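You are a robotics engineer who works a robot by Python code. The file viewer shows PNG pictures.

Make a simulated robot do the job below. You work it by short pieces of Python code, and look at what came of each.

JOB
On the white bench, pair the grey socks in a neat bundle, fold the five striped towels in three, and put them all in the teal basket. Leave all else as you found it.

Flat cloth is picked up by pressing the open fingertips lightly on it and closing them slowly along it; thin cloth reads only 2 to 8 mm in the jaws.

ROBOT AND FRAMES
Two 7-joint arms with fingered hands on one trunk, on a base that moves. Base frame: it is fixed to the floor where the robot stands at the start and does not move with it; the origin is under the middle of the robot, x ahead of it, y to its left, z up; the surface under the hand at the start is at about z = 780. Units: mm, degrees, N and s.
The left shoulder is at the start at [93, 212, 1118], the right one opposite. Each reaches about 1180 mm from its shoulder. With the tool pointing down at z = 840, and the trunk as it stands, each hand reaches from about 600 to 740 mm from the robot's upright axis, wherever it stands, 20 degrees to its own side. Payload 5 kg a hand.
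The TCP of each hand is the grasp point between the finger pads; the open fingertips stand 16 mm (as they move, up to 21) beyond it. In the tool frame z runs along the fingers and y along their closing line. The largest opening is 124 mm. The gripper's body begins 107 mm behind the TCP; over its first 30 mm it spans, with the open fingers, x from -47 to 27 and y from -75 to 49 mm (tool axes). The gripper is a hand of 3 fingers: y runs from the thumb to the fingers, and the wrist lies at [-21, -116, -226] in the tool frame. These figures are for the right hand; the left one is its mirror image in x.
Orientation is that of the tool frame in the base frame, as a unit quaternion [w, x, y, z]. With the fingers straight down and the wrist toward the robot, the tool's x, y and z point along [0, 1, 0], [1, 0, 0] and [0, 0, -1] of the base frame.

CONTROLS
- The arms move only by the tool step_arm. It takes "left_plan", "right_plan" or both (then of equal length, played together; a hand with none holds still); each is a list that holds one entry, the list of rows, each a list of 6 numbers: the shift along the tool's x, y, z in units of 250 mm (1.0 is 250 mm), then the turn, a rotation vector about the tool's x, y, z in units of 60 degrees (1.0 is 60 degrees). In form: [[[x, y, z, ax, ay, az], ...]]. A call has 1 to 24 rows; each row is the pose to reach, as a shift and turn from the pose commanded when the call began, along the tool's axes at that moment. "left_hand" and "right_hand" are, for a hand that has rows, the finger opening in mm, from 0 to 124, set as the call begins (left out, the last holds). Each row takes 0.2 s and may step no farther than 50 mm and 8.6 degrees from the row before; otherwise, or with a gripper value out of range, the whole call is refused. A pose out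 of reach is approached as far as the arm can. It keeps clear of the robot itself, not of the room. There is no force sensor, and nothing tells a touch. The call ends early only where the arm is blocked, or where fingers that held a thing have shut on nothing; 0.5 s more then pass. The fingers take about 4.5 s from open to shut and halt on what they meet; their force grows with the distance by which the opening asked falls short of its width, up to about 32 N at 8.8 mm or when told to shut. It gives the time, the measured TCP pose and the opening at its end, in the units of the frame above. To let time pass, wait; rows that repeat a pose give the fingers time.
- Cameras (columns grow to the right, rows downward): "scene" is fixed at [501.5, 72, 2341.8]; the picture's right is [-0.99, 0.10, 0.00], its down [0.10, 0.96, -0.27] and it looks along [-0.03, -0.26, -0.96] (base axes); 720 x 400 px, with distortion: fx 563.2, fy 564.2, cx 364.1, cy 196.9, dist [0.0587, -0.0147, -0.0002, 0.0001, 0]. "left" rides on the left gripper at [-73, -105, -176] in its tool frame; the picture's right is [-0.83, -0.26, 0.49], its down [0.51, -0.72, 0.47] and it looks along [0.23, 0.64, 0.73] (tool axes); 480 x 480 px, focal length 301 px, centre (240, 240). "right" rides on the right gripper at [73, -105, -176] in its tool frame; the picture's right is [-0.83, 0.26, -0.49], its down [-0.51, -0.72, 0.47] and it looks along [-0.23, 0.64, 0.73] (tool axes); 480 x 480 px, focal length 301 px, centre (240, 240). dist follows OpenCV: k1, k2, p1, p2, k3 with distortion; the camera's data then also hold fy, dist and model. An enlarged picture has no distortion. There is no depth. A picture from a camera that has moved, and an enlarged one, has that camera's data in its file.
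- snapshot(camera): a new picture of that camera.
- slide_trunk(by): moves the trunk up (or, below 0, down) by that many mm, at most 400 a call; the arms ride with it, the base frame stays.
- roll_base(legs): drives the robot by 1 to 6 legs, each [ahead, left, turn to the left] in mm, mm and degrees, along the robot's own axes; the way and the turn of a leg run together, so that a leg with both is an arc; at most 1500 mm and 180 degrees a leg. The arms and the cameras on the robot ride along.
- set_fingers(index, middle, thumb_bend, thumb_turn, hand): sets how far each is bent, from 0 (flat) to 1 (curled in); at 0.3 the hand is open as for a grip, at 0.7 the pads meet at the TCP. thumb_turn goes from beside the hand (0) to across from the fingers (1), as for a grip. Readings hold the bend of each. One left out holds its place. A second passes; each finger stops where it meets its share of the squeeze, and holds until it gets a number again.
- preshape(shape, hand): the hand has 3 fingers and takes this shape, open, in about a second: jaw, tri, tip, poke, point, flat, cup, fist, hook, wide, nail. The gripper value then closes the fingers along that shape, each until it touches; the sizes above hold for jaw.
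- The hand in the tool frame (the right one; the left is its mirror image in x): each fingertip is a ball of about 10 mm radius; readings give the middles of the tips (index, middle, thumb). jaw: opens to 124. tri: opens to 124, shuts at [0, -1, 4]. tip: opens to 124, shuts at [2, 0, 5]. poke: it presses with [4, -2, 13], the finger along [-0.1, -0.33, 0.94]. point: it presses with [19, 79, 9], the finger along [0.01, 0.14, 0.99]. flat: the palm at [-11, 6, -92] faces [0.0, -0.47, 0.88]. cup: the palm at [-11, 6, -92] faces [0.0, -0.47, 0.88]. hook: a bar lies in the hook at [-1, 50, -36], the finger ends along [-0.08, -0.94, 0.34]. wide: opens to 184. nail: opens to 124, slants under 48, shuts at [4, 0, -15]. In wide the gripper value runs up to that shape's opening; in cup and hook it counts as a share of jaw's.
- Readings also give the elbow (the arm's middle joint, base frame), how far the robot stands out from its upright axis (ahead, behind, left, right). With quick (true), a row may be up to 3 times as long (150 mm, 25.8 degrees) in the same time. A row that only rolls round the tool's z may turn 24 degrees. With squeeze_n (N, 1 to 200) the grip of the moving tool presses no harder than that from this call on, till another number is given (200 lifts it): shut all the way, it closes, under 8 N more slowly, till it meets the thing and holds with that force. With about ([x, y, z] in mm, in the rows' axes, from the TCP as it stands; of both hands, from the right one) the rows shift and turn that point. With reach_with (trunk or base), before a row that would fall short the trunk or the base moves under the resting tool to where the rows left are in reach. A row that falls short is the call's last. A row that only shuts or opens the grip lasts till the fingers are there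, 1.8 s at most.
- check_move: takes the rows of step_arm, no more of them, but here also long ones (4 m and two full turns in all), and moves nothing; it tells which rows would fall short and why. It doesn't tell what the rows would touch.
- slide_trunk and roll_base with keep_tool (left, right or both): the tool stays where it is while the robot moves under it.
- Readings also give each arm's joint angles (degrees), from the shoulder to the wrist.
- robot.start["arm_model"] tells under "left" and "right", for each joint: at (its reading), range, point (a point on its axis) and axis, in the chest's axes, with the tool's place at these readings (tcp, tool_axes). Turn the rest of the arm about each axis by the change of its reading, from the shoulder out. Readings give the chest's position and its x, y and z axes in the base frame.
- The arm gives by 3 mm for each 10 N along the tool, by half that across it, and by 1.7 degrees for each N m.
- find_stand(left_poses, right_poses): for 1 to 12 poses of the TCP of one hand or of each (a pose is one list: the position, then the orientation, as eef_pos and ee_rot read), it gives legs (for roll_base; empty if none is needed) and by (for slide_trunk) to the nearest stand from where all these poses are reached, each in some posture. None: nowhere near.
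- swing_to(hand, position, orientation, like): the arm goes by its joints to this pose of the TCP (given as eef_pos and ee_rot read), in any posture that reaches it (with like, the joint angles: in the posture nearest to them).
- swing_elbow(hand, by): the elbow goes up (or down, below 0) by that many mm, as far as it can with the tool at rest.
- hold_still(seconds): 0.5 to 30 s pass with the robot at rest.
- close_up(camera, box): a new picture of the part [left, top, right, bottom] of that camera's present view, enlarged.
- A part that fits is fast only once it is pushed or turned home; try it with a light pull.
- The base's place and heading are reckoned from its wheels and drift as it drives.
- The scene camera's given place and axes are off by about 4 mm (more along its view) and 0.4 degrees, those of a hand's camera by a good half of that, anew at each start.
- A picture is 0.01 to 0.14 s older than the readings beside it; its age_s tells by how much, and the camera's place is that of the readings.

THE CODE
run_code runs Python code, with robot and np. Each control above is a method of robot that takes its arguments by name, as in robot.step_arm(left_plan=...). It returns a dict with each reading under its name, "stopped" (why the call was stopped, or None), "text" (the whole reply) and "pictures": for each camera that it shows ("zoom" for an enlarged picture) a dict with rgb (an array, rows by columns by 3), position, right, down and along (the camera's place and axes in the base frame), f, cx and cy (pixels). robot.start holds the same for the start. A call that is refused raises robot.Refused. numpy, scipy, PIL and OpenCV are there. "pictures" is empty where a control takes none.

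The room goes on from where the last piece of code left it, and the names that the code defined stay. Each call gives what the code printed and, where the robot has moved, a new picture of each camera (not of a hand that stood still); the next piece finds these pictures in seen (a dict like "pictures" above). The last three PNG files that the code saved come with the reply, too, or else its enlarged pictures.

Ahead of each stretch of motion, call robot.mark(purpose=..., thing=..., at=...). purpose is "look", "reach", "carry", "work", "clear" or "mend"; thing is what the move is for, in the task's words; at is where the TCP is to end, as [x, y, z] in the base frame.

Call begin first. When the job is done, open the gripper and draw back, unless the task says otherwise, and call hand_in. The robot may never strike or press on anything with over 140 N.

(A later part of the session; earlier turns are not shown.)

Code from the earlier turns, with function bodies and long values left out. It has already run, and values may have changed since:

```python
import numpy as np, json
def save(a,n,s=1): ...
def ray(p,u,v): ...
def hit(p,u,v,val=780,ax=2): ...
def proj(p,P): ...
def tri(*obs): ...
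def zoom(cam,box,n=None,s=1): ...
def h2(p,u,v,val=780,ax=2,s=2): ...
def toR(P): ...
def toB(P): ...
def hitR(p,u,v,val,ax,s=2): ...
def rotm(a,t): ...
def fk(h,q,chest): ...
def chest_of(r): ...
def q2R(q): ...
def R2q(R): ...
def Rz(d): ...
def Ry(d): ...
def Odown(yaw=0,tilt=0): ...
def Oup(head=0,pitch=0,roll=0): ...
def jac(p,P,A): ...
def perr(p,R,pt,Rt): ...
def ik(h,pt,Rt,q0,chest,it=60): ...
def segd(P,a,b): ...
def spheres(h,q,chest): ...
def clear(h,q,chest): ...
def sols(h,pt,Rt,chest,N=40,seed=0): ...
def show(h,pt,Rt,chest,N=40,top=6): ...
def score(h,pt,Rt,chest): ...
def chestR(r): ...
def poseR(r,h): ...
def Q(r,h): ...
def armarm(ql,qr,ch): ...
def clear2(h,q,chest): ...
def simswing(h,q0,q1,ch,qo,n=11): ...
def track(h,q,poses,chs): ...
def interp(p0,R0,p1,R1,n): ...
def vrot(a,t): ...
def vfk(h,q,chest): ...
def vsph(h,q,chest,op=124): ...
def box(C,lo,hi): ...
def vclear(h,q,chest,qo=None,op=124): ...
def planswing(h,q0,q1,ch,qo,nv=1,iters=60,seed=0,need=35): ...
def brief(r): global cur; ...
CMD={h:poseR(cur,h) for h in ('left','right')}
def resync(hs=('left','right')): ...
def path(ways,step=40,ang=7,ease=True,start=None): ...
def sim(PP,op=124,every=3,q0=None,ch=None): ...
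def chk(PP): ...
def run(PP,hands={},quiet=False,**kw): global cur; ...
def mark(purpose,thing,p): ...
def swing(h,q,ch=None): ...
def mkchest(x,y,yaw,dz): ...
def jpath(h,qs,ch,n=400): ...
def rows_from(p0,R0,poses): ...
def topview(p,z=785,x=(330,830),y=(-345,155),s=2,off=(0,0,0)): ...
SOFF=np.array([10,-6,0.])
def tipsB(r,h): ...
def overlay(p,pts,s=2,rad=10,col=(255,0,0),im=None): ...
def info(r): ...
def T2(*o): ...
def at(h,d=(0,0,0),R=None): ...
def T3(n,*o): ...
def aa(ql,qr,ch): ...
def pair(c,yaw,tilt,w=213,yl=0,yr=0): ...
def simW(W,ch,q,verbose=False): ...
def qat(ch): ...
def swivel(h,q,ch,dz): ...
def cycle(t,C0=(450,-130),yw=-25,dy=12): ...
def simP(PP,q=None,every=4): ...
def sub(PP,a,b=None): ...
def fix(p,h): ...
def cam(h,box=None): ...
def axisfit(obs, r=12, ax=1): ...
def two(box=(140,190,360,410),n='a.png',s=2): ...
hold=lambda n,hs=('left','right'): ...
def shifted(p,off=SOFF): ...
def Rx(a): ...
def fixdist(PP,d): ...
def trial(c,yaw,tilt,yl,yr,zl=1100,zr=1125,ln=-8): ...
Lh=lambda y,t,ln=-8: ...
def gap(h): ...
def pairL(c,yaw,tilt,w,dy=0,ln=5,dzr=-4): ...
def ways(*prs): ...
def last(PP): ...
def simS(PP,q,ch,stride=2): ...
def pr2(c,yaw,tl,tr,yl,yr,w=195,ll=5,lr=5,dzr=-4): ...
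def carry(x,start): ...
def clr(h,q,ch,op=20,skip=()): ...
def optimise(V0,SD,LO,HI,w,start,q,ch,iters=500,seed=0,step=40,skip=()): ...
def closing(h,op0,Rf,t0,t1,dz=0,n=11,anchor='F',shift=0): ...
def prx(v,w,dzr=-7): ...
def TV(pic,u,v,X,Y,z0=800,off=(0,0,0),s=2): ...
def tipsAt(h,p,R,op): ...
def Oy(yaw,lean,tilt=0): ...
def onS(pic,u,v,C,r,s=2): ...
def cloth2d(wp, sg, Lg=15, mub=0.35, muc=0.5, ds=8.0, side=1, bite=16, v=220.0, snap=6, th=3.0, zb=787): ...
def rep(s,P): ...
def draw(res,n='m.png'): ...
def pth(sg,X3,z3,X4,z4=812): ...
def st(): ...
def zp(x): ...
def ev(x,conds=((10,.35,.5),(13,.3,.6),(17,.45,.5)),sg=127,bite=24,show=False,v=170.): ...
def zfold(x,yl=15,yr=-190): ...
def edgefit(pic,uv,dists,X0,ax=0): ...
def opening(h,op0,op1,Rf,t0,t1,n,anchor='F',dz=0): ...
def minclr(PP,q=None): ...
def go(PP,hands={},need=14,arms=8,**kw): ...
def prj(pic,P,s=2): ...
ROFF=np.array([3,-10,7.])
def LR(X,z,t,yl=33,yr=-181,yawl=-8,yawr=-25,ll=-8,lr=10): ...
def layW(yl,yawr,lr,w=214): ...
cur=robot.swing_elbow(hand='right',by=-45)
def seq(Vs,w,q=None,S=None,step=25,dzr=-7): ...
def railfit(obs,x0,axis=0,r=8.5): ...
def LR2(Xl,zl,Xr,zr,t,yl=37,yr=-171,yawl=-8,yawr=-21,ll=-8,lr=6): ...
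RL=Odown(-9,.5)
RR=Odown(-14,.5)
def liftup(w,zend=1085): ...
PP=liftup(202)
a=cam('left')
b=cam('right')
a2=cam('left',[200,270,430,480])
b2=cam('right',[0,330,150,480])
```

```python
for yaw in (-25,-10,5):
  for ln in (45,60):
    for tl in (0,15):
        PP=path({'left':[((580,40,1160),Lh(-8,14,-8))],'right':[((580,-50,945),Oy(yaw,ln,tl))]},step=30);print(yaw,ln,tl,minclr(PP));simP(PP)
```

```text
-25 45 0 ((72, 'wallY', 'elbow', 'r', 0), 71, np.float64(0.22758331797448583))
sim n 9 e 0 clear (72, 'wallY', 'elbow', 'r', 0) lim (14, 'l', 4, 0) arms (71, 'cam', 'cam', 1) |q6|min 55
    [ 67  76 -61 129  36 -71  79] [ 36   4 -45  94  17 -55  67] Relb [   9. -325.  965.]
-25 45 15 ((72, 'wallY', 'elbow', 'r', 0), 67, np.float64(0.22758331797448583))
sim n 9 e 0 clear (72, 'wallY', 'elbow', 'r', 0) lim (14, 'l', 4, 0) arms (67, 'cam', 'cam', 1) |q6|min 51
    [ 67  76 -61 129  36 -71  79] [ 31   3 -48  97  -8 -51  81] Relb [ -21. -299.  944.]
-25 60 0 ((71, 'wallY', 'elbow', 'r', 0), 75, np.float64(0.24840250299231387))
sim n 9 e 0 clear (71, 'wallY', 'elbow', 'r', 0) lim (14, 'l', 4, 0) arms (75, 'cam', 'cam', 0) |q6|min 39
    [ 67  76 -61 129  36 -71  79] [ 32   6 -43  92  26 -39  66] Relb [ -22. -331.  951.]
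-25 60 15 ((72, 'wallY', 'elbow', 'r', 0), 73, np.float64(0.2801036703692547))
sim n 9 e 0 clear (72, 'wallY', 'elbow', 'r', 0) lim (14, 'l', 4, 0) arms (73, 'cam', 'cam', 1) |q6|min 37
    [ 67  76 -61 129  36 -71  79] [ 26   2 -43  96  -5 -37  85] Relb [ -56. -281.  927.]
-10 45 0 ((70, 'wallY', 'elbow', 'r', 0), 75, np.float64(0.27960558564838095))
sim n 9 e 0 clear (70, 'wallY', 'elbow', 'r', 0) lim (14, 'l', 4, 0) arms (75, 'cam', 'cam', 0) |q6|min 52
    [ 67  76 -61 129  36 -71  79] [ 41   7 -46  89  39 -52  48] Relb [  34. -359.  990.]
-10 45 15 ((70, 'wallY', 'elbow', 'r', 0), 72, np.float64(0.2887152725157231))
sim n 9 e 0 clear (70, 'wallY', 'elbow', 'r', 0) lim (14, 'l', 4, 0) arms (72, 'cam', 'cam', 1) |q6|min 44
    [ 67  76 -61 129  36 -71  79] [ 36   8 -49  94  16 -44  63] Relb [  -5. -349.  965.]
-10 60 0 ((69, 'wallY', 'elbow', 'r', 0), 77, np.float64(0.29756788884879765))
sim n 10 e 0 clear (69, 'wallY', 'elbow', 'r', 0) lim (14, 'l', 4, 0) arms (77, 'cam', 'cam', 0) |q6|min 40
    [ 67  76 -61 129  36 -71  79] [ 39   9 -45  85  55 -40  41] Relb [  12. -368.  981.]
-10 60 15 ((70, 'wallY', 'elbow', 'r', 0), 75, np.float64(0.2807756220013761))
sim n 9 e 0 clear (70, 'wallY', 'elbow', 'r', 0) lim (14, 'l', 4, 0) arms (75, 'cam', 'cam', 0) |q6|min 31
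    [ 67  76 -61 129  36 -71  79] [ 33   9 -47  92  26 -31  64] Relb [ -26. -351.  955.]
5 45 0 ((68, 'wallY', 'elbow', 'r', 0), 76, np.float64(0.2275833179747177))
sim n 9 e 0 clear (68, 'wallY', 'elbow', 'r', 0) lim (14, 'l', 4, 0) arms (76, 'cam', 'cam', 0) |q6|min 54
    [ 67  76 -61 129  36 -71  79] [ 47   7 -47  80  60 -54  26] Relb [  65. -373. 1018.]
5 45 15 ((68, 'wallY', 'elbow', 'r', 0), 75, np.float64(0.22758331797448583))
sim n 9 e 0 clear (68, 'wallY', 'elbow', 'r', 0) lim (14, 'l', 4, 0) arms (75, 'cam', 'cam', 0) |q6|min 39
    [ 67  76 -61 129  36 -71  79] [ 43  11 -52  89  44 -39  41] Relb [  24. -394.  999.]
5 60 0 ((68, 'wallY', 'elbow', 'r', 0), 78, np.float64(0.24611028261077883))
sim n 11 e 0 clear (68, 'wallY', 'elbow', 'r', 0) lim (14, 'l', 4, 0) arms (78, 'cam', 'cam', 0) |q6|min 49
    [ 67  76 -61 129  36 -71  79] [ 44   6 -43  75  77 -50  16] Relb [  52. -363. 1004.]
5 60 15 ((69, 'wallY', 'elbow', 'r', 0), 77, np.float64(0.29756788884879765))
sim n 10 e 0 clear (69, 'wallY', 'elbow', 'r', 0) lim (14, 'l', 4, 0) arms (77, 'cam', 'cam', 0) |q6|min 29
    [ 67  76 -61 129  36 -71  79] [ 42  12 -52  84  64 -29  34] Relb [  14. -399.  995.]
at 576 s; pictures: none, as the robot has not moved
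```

```python
PP=path({'left':[((562,25,1125),Lh(-14,14,-11)),((570,35,1150),Lh(-12,14,-10))],'right':[((555,-165,1010),Oy(-20,35,10)),((585,-105,950),Oy(-15,58,5))]},step=28)
mark('mend','green towel',(585,-105,950))
go(PP,{'right':52});st()
a=cam('left');b=cam('right');save(np.hstack([a['rgb'],b['rgb']]),'a.png',2);z2=zoom('scene',[295,295,395,395],'b.png',2)
```

```text
clear (67, 'wallY', 'elbow', 'r', 0) arms 82 e 0
t 577.9 stopped: None | base [-129.4, -28.4, -20.1] trunk [-558.0, 5.0]
  left pR [ 570.2   35.9 1150.4] z [0.24, -0.22, -0.94] y [0.95, -0.16, 0.28] open 0.0 q [ 65  78 -61 130  35 -64  79] elb [ 261.  542. 1319.]
  right pR [ 584.6 -104.2  949.7] z [0.31, 0.79, -0.53] y [0.94, -0.33, 0.05] open 50.6 q [ 37  12 -43  90  41 -38  53] elb [ -14. -384.  972.]
left [ 570.   35. 1150.] [0.2 0.9 0.4] [[-9.0, 5.6, 5.4], [15.2, 3.3, 4.1], [-0.9, -12.2, 4.1]] [-0.2 -0.3 -0.3] [19.6 22.3]
right [ 585. -105.  950.] [-0.4  0.8 -0.3] [[8.6, 35.5, 5.8], [-15.4, 35.6, 4.6], [0.4, -37.1, 4.1]] [-0.1 -0.3 -0.1] [73.1 74.4]
at 579 s; pictures: scene, right, left, a.png, b.png
```

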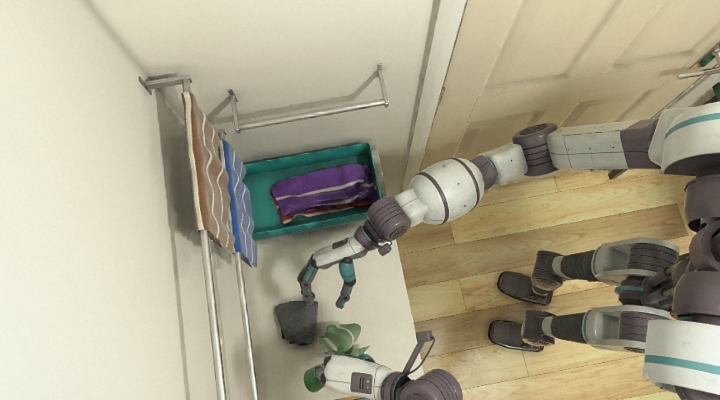

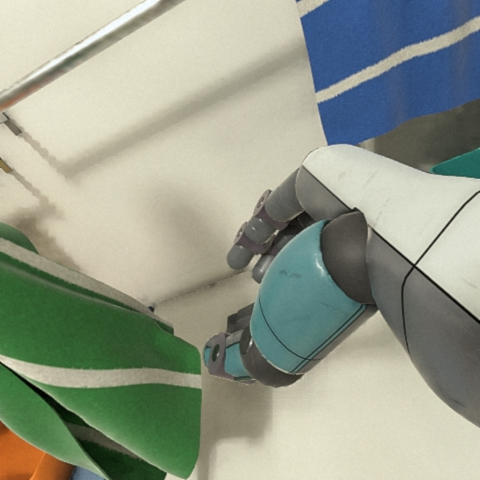

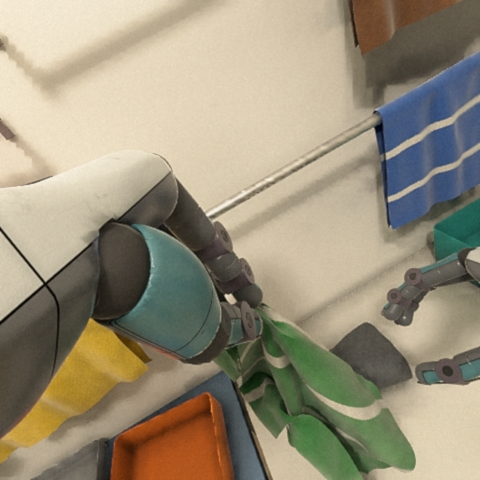

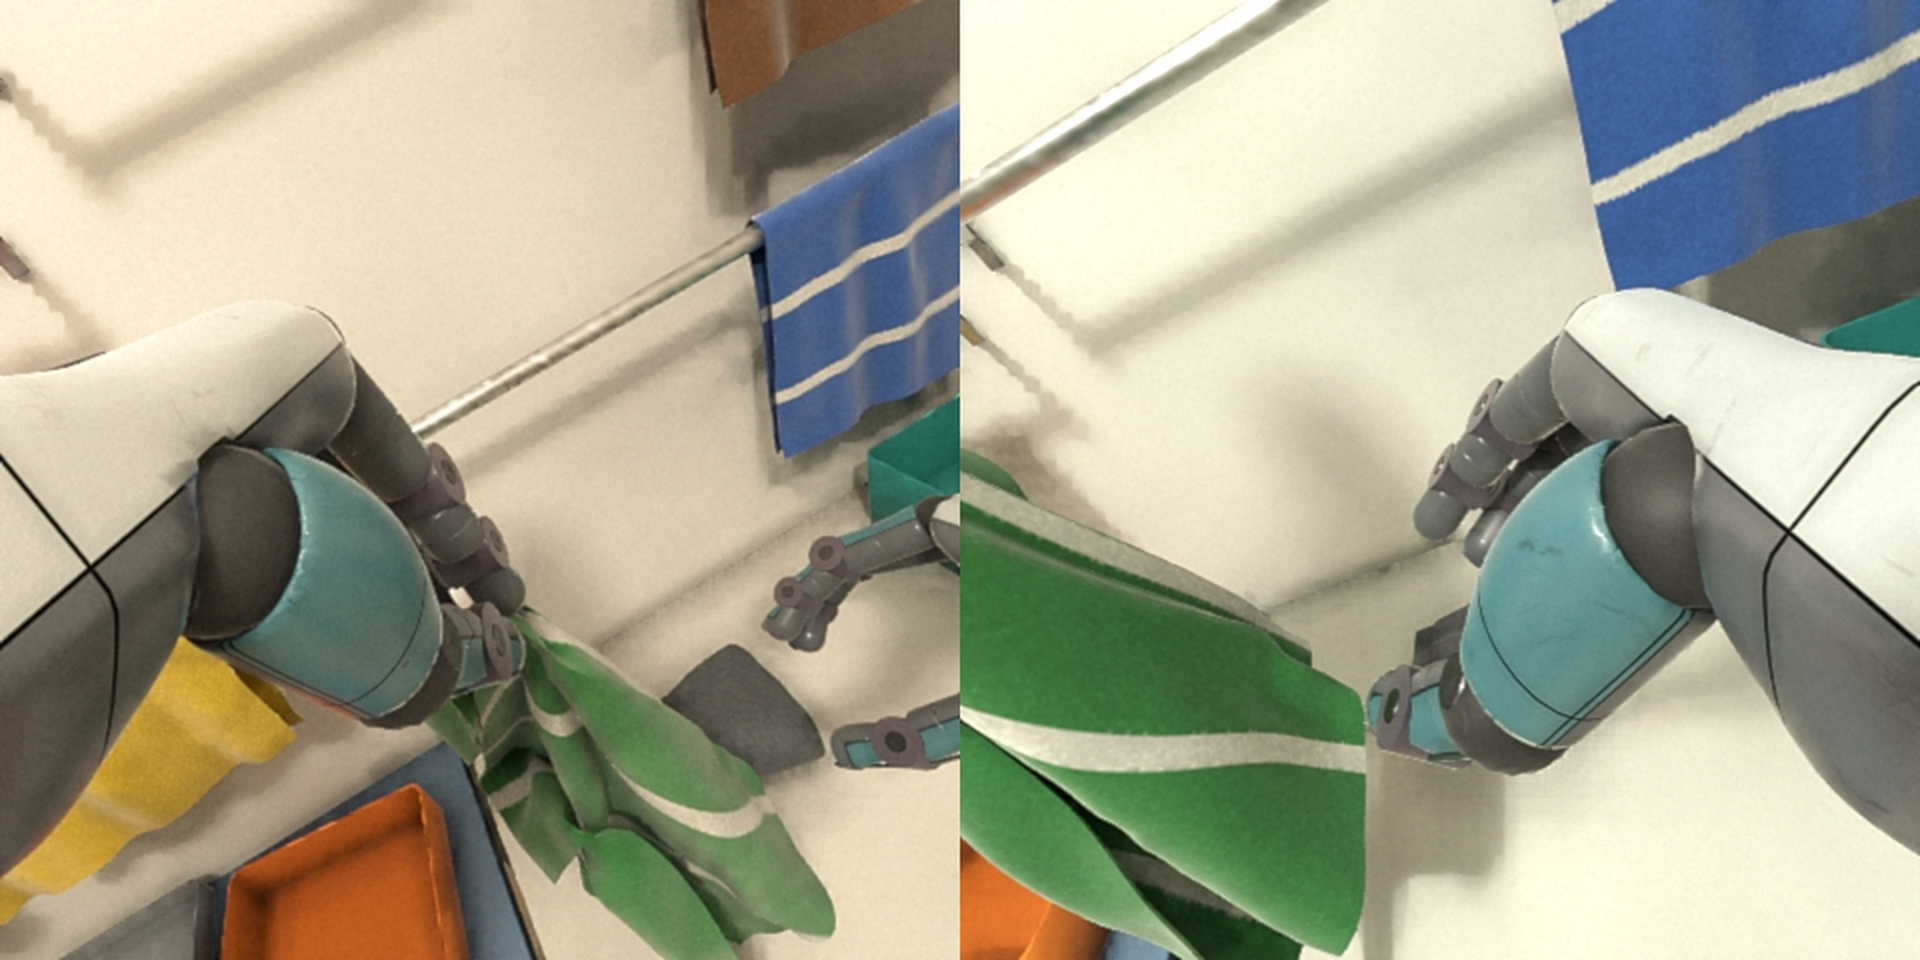

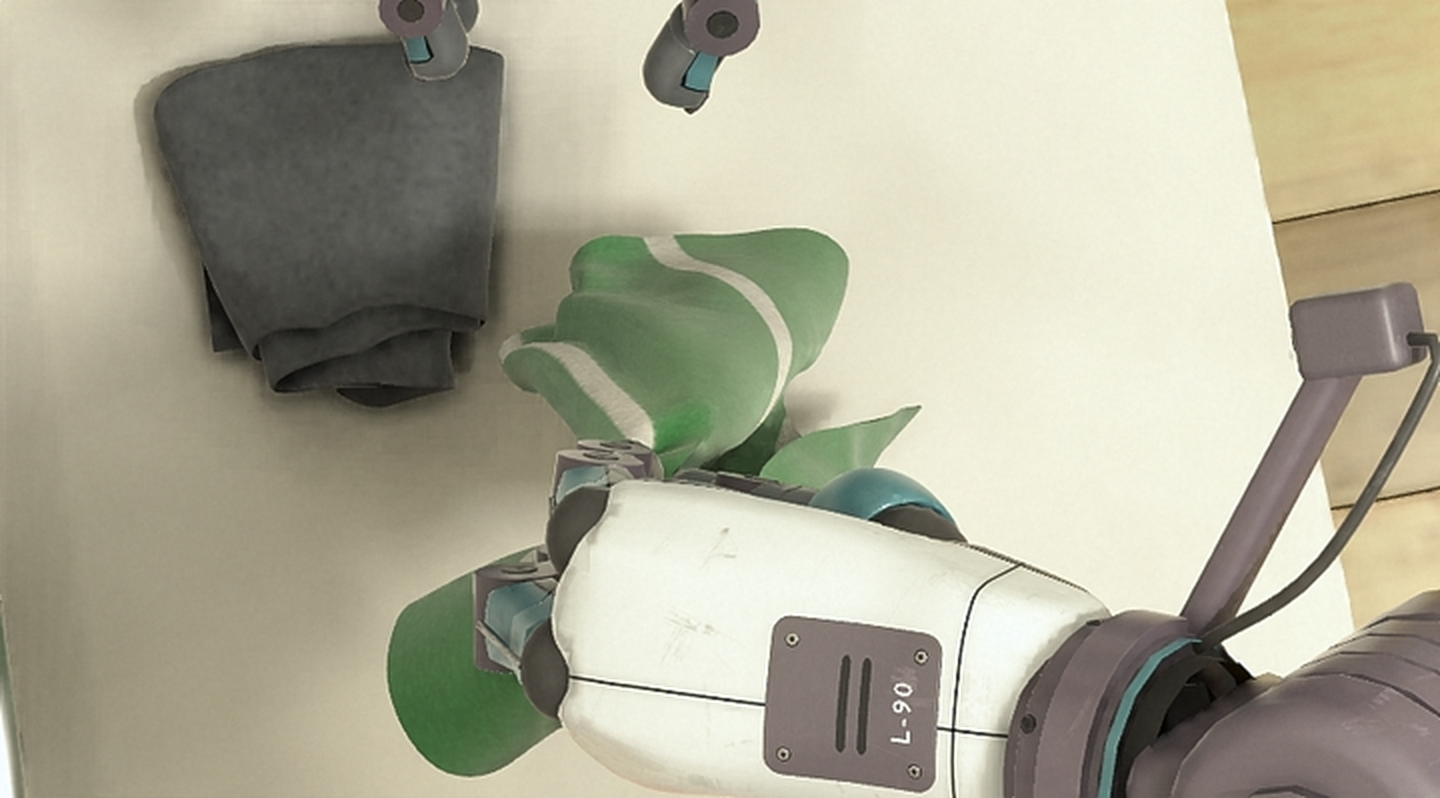

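```python
b2=cam('right',[20,230,220,430]);save(b2['rgb'],'a.png',2);z3=zoom('scene',[312,318,352,350],'b.png',2)
zz=shifted(z2,np.array(SOFF)-ROFF)   # scene in right frame
T3('s4 end',(b,350,648),(zz,502,354));T3('s3 end',(b,405,758),(zz,660,238),(shifted(a,-ROFF),768,808))
p,R=poseR(cur,'right');TP=[p+R@np.array(t) for t in cur['right_fingertips']];print(np.round(TP),prj(zz,TP),prj(shifted(a,-ROFF),TP))
```

```text
s4 end         [619.6 -15.7 908.1] [1.9, 1.9]
s3 end         [567.6 -38.7 886.7] [4.1, 2.8, 4.5]
[[ 621. -107.  956.]
 [ 618. -120.  936.]
 [ 551.  -88.  946.]] [[432.  39.]
 [443.  -1.]
 [675.  61.]] [[789. 613.]
 [814. 625.]
 [859. 730.]]
at 579 s; pictures: a.png, b.png
```

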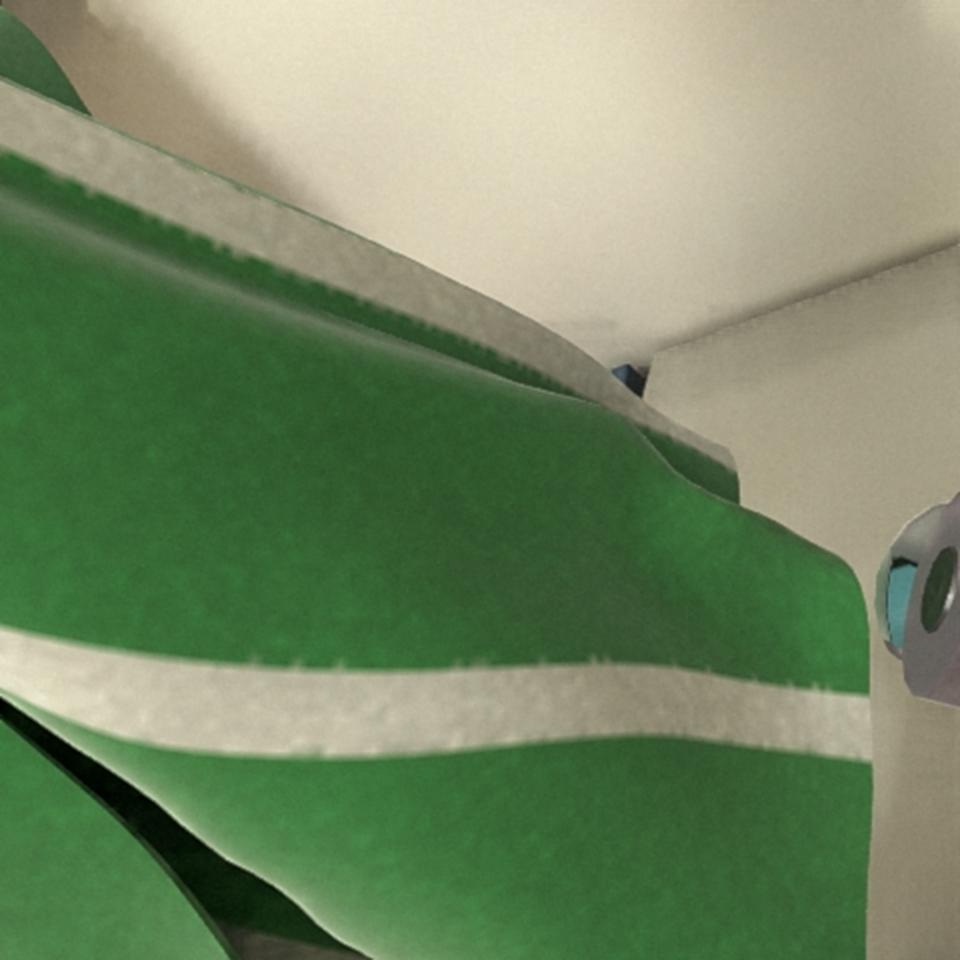

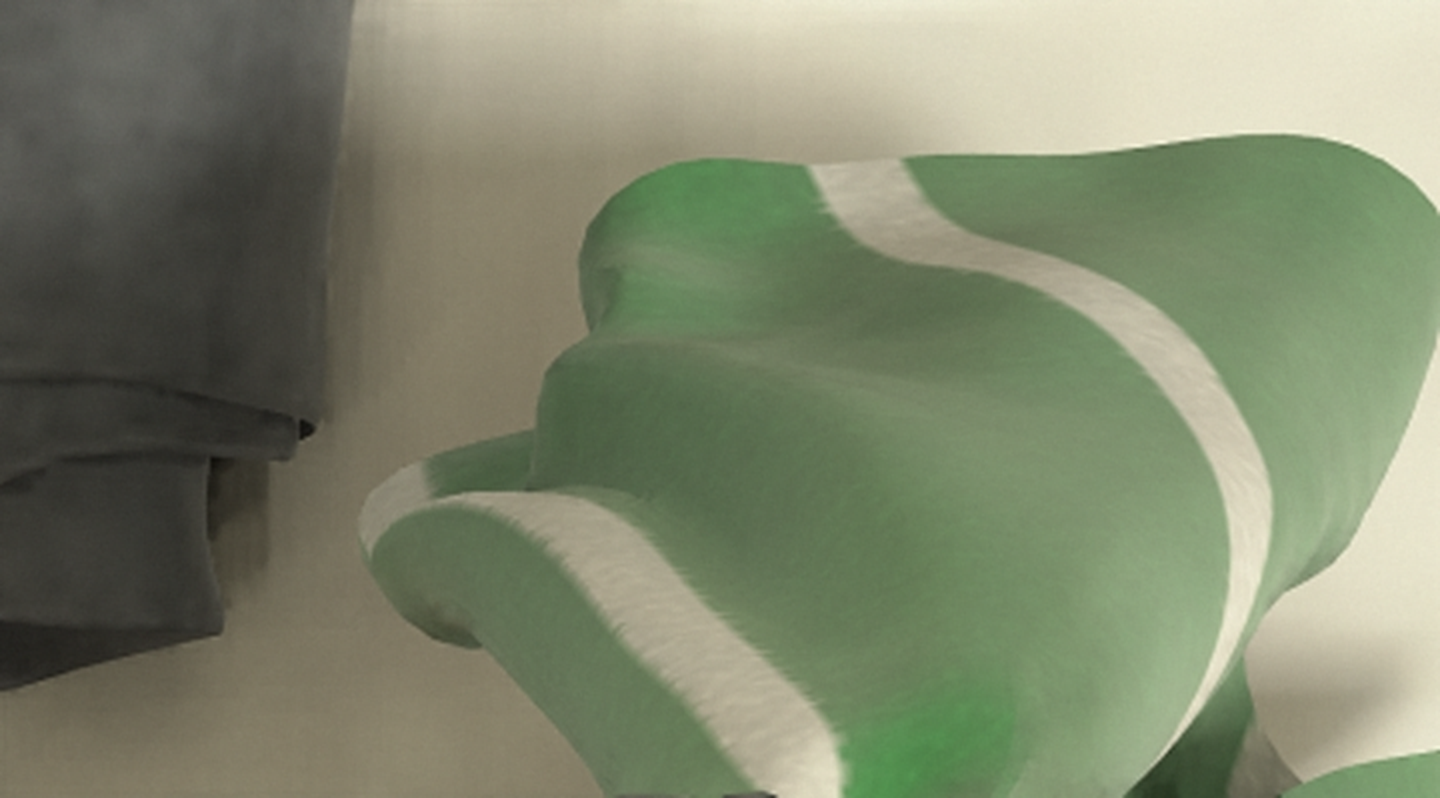

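```python
PP=path({'left':[((580,40,1168),Oy(-64,-6,14))],'right':[((575,-92,948),Oy(12,60,3))]},step=20,ang=5.5);simP(PP)
mark('mend','green towel',(575,-92,948))
go(PP,{'right':42});st()
a=cam('left');b=cam('right');save(np.hstack([a['rgb'],b['rgb']]),'a.png',2);z2=zoom('scene',[310,300,380,370],'b.png',2)
```

```text
sim n 12 e 0 clear (52, 'wallY', 'elbow', 'r', 5) lim (14, 'l', 4, 0) arms (221, 'th', 'cam', 0) |q6|min 36
    [ 70  79 -61 111 102 -44 -13] [ 49  11 -49  72  92 -49   7] Relb [  60. -413. 1034.]
clear (52, 'wallY', 'elbow', 'r', 5) arms 221 e 0
t 581.7 stopped: None | base [-129.4, -28.3, -20.1] trunk [-558.0, 5.0]
  left pR [ 579.7   40.4 1168.3] z [0.02, -0.27, -0.96] y [0.45, -0.86, 0.25] open 0.0 q [ 69  80 -60 111 103 -44 -14] elb [ 258.  547. 1335.]
  right pR [574.9 -90.4 947.7] z [-0.13, 0.86, -0.5] y [0.99, 0.16, 0.03] open 41.8 q [ 49  11 -49  72  92 -49   7] elb [  60. -412. 1033.]
left [ 580.   40. 1168.] [-0.3  0.4  0.3] [[-9.1, 6.4, 6.2], [15.2, 3.3, 4.1], [-0.8, -10.7, 4.4]] [-0.5 -0.1 -0.1] [19.1 21.3]
right [575. -92. 948.] [-0.1  1.6 -0.3] [[9.1, 30.0, 4.9], [-15.9, 31.3, 5.2], [-0.1, -31.6, 3.4]] [ 0.  -0.1 -0. ] [62.3 64.9]
at 583 s; pictures: scene, right, left, a.png, b.png
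```

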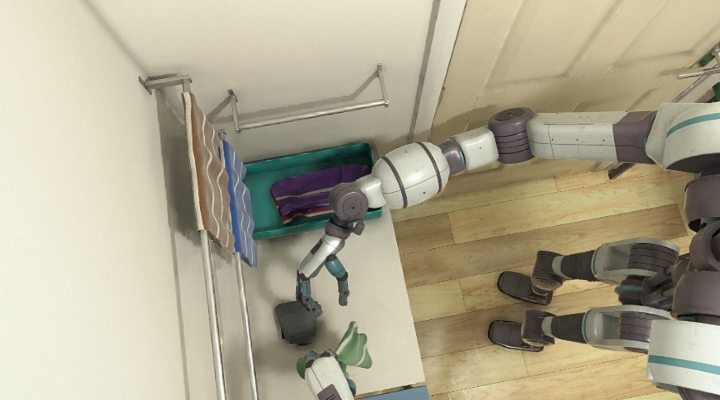

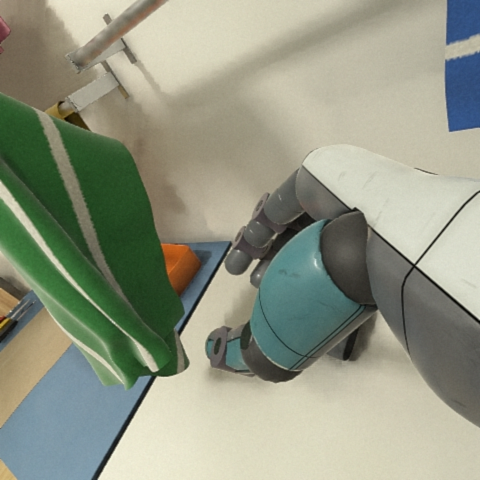

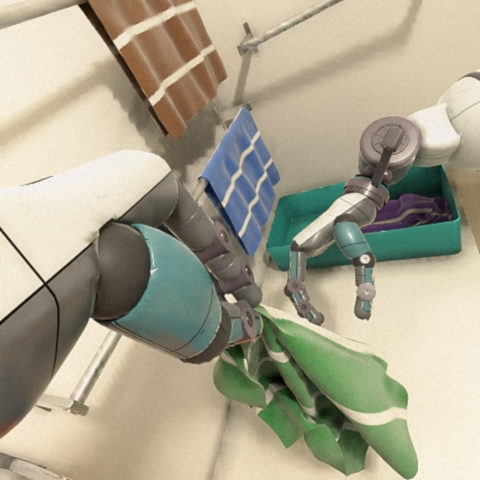

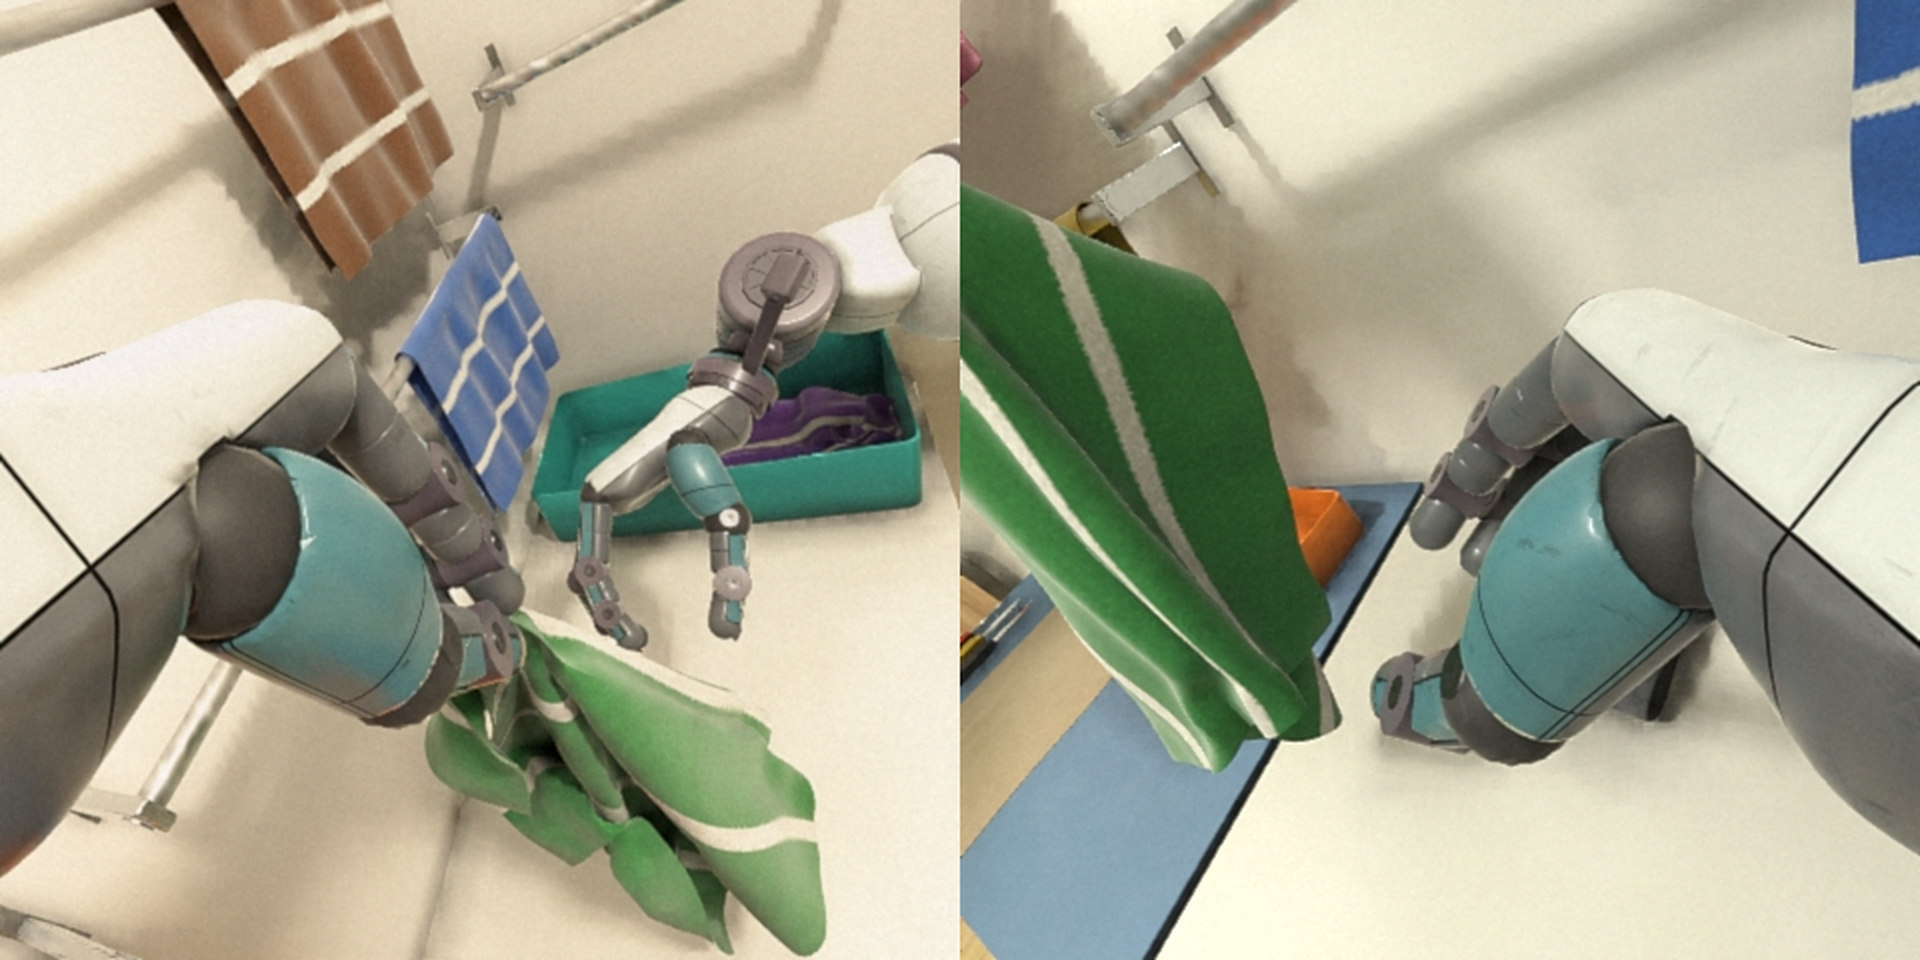

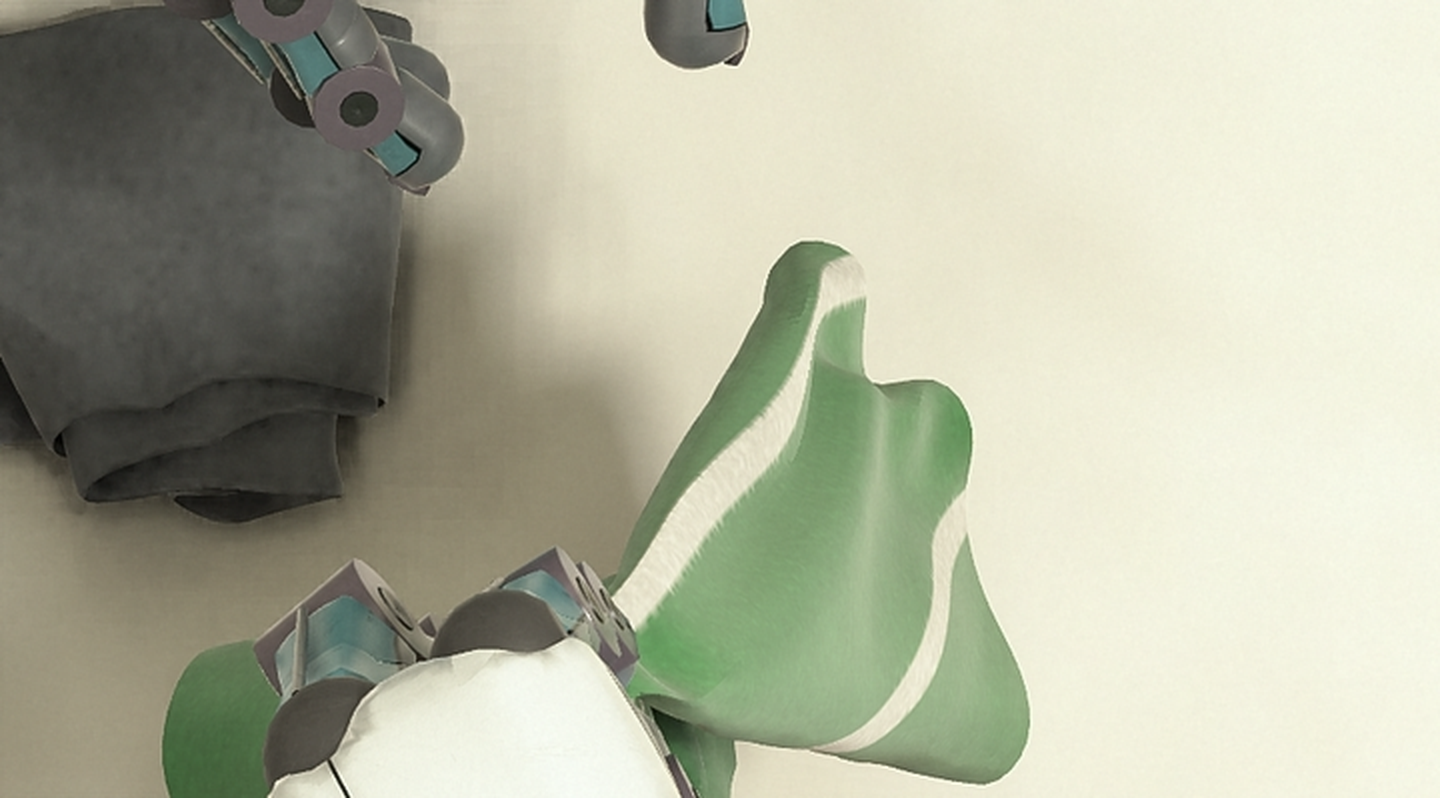

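```python
zz=shifted(z2,np.array(SOFF)-ROFF);aa_=shifted(a,-ROFF)
E=T3('s4 end',(b,310,735),(zz,858,278))
T3('s4 end3',(b,310,735),(zz,858,278),(aa_,767,725))
T3('crest end',(b,335,722),(zz,805,242))
T3('s3 end',(b,245,768),(zz,963,505),(aa_,815,828))
p,R=poseR(cur,'right');TP=[p+R@np.array(t) for t in cur['right_fingertips']];print(np.round(TP),prj(zz,TP))
# stripe curve: match by epipolar
SB=[(310,735),(290,705),(265,680),(235,650),(200,618),(160,580),(120,530),(80,478)]
SZ=np.array([(858,278),(835,285),(818,310),(808,350),(795,395),(775,435),(735,468),(700,510),(660,565),(625,605)],float)
SZ=np.vstack([np.linspace(SZ[i],SZ[i+1],10,endpoint=False) for i in range(len(SZ)-1)])
for uv in SB:
    c=[(tri((b,uv[0]/2,uv[1]/2),(zz,s[0]/2,s[1]/2))) for s in SZ];i=np.argmin([x[1][0] for x in c]);print(uv,np.round(toR(c[i][0])),c[i][1],np.round(SZ[i]))
```

```text
s4 end         [517.9 -30.9 932.4] [0.1, 0.1]
s4 end3        [518.9 -25.7 925.4] [2.0, 5.6, 4.7]
crest end      [526.3 -40.  932.5] [1.3, 1.3]
s3 end         [501.9  23.4 907.1] [1.8, 5.5, 4.6]
[[603. -77. 954.]
 [607. -89. 932.]
 [543. -93. 945.]] [[418. 126.]
 [400.  81.]
 [688.   3.]]
(310, 735) [518. -31. 932.] [0.1, 0.1] [858. 278.]
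(290, 705) [522. -30. 947.] [0.0, 0.0] [837. 284.]
(265, 680) [524. -28. 961.] [0.1, 0.1] [830. 292.]
(235, 650) [526. -24. 976.] [0.0, 0.0] [820. 308.]
(200, 618) [529. -19. 991.] [0.0, 0.0] [812. 334.]
(160, 580) [ 532.  -11. 1008.] [0.0, 0.0] [802. 372.]
(120, 530) [ 539.    0. 1026.] [0.0, 0.0] [775. 435.]
(80, 478) [ 544.    4. 1046.] [0.0, 0.0] [747. 458.]
at 583 s; pictures: none, as the robot has not moved
```

```python
Rr=Oy(8,66,2)
PP=path({'right':[((536,-66,960),Rr),((529,-22,958),Rr)]},step=16);simP(PP)
mark('mend','green towel',(529,-22,958))
go(PP,quiet=True);z2=zoom('scene',[310,300,380,370],'b.png',2)
run(hold(8,['right']),{'right':0},squeeze_n=12,quiet=True);st()
a=cam('left',[240,260,450,470]);b=cam('right',[100,190,320,410]);save(np.hstack([a['rgb'],b['rgb']]),'a.png',2)
```

```text
sim n 8 e 0 clear (56, 'frame', 'fore360', 'r', 0) lim (35, 'r', 2, 0) arms (217, 'kn', 'h3', 7) |q6|min 42
    [ 69  80 -60 111 103 -44 -14] [ 43  12 -51  83  86 -42  19] Relb [  21. -402. 1001.]
clear (56, 'frame', 'fore360', 'r', 0) arms 217 e 0
left [ 580.   40. 1168.] [-0.3  0.4  0.8] [[-9.1, 6.4, 6.2], [15.2, 3.3, 4.1], [-0.8, -10.7, 4.4]] [ 0.1 -0.1 -0.1] [19.1 21.3]
right [529. -22. 958.] [-0.4  1.6 -0.5] [[8.2, 3.9, 5.7], [-15.2, 4.9, 4.7], [-0.1, -12.0, 5.2]] [-0.1 -0.1  0. ] [17.9 22.7]
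at 589 s; pictures: scene, right, b.png, a.png
```

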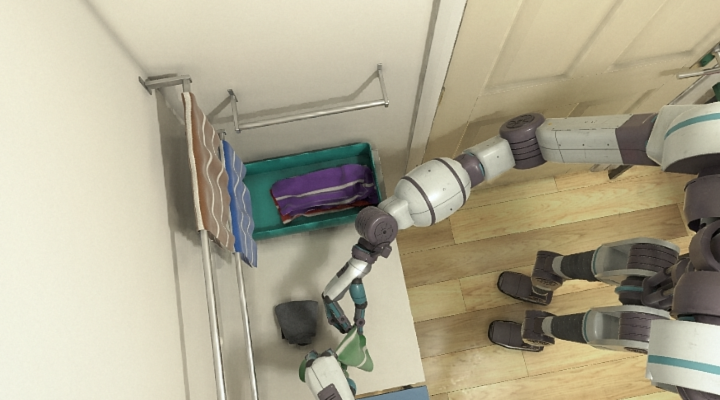

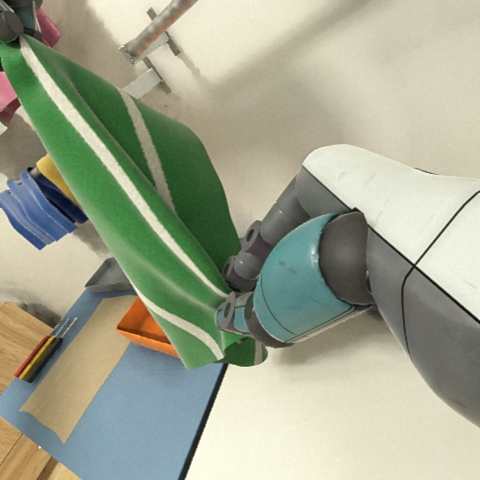

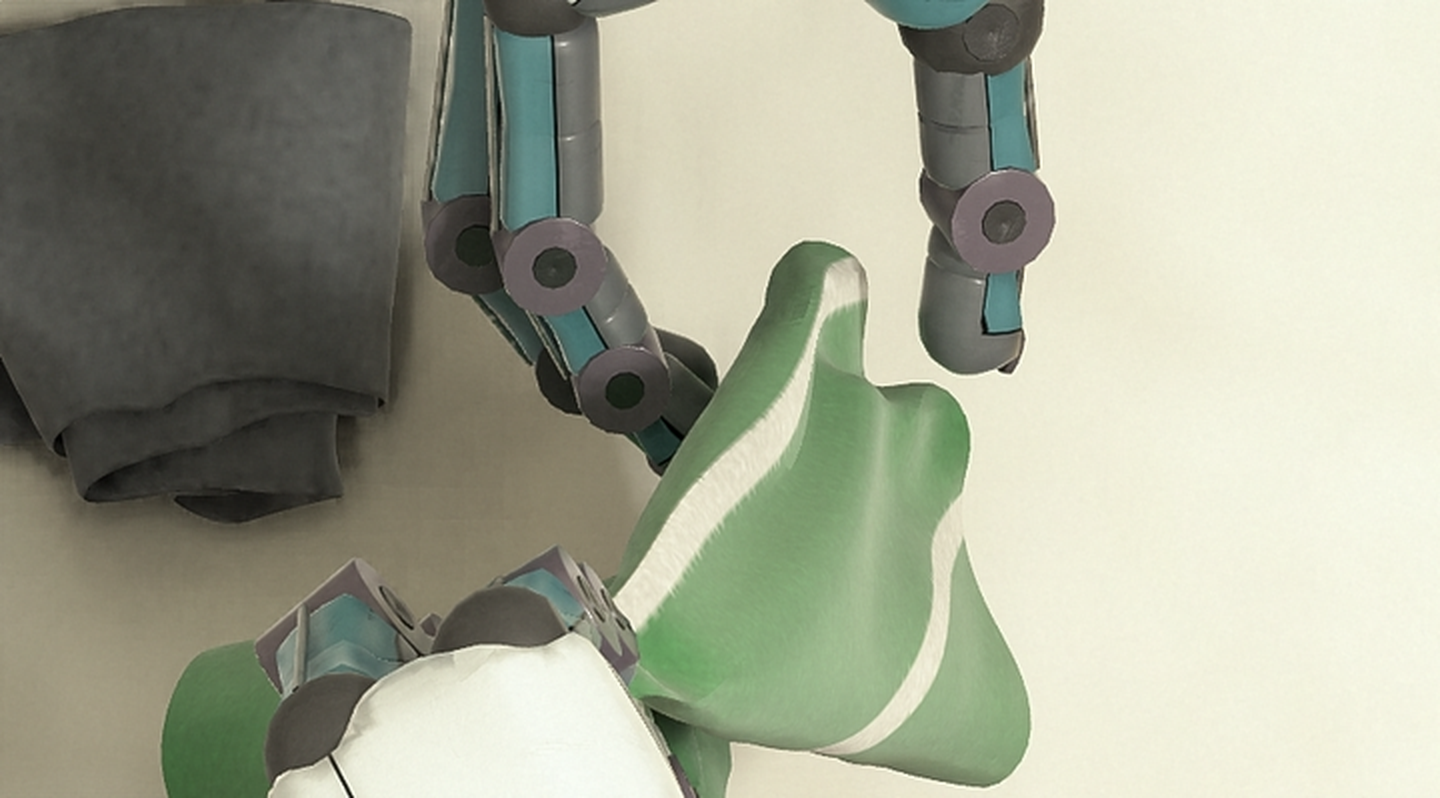

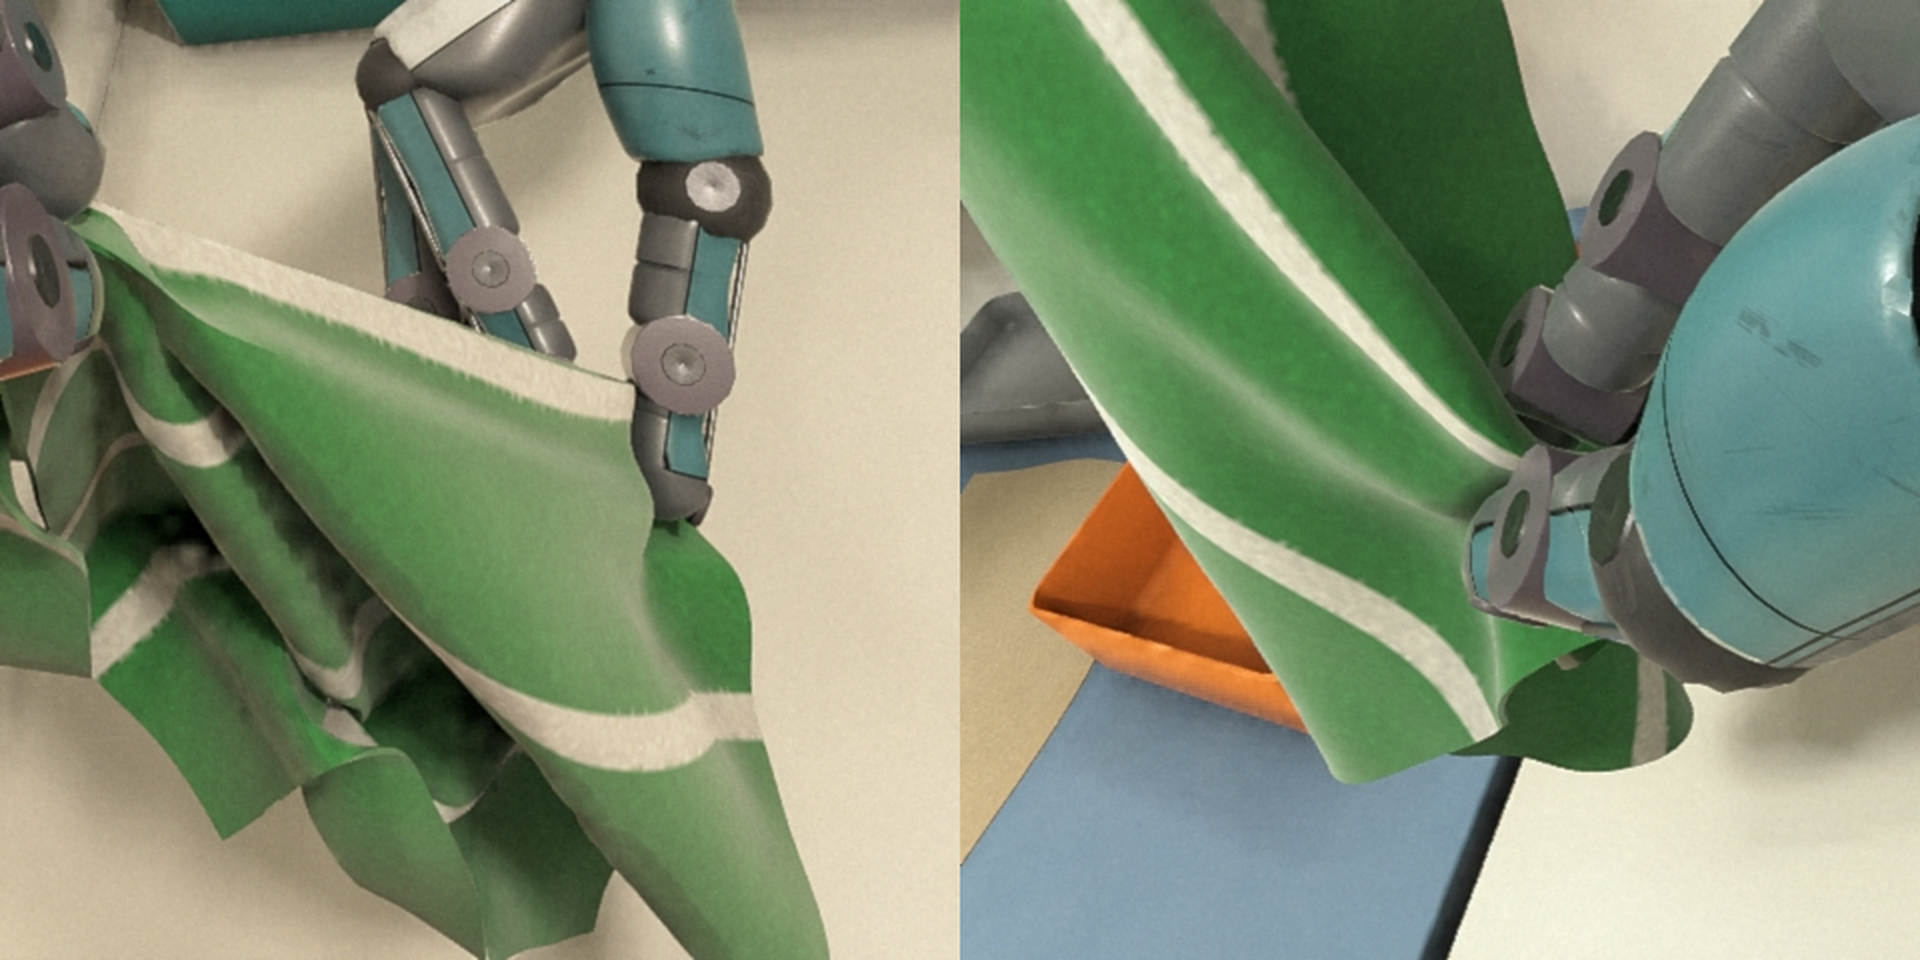

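```python
def realdist(PP,d,off=ROFF):
    Q_=fixdist({'left':PP['left'],'right':[(p+off,R) for p,R in PP['right']]},d)
    return {'left':Q_['left'],'right':[(p-off,R) for p,R in Q_['right']]}
W={'left':[((580,36,1163),Oy(-54,-8,14)),((578,26,1155),Oy(-38,-10,14)),((578,15,1150),Lh(-24,14,-12))],
   'right':[((530,-85,1000),Oy(-2,56,6)),((535,-155,1075),Oy(-16,34,13)),((540,-183,1143),Oy(-27,18,18))]}
PP=path(W,step=20,ang=6);n=len(PP['left']);PP=realdist(PP,np.r_[218,215,213,[211]*(n-3)]);simP(PP)
mark('mend','green towel',PP['right'][-1][0])
go(PP,squeeze_n=14);st()
a=cam('left');b=cam('right');save(np.hstack([a['rgb'],b['rgb']]),'a.png',2);zs=zoom('scene',[230,130,420,400],'b.png',2)
```

```text
sim n 15 e 0 clear (15, 'wallY', 'elbow', 'r', 7) lim (17, 'l', 4, 13) arms (82, 'cam', 'cam', 14) |q6|min 39
    [ 65  79 -62 127  39 -50  69] [ 57  14 -54 114   7 -91  72] Relb [  86. -448. 1080.]
clear (15, 'wallY', 'elbow', 'r', 7) arms 82 e 0
t 592.4 stopped: None | base [-129.4, -28.4, -20.1] trunk [-558.0, 5.0]
  left pR [ 577.9   15.  1150.9] z [0.23, -0.3, -0.93] y [0.88, -0.34, 0.32] open 0.0 q [ 66  79 -63 127  38 -49  70] elb [ 257.  547. 1326.]
  right pR [ 539.6 -180.8 1143.6] z [0.41, 0.12, -0.9] y [0.8, -0.52, 0.3] open 0.0 q [ 56  13 -53 114   6 -91  71] elb [  85. -441. 1074.]
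left [ 578.   15. 1150.] [-0.1 -0.   0.9] [[-9.1, 6.4, 6.2], [16.0, 2.1, 3.9], [-0.8, -10.7, 4.4]] [-0.2 -0.3 -0.1] [19.1 21.1]
right [ 540. -183. 1143.] [-0.4  2.2  0.6] [[8.5, 6.3, 5.7], [-15.2, 4.9, 4.7], [-0.4, -10.4, 4.9]] [-0.  -0.1  0.1] [18.9 21.3]
at 594 s; pictures: scene, right, left, a.png, b.png
```

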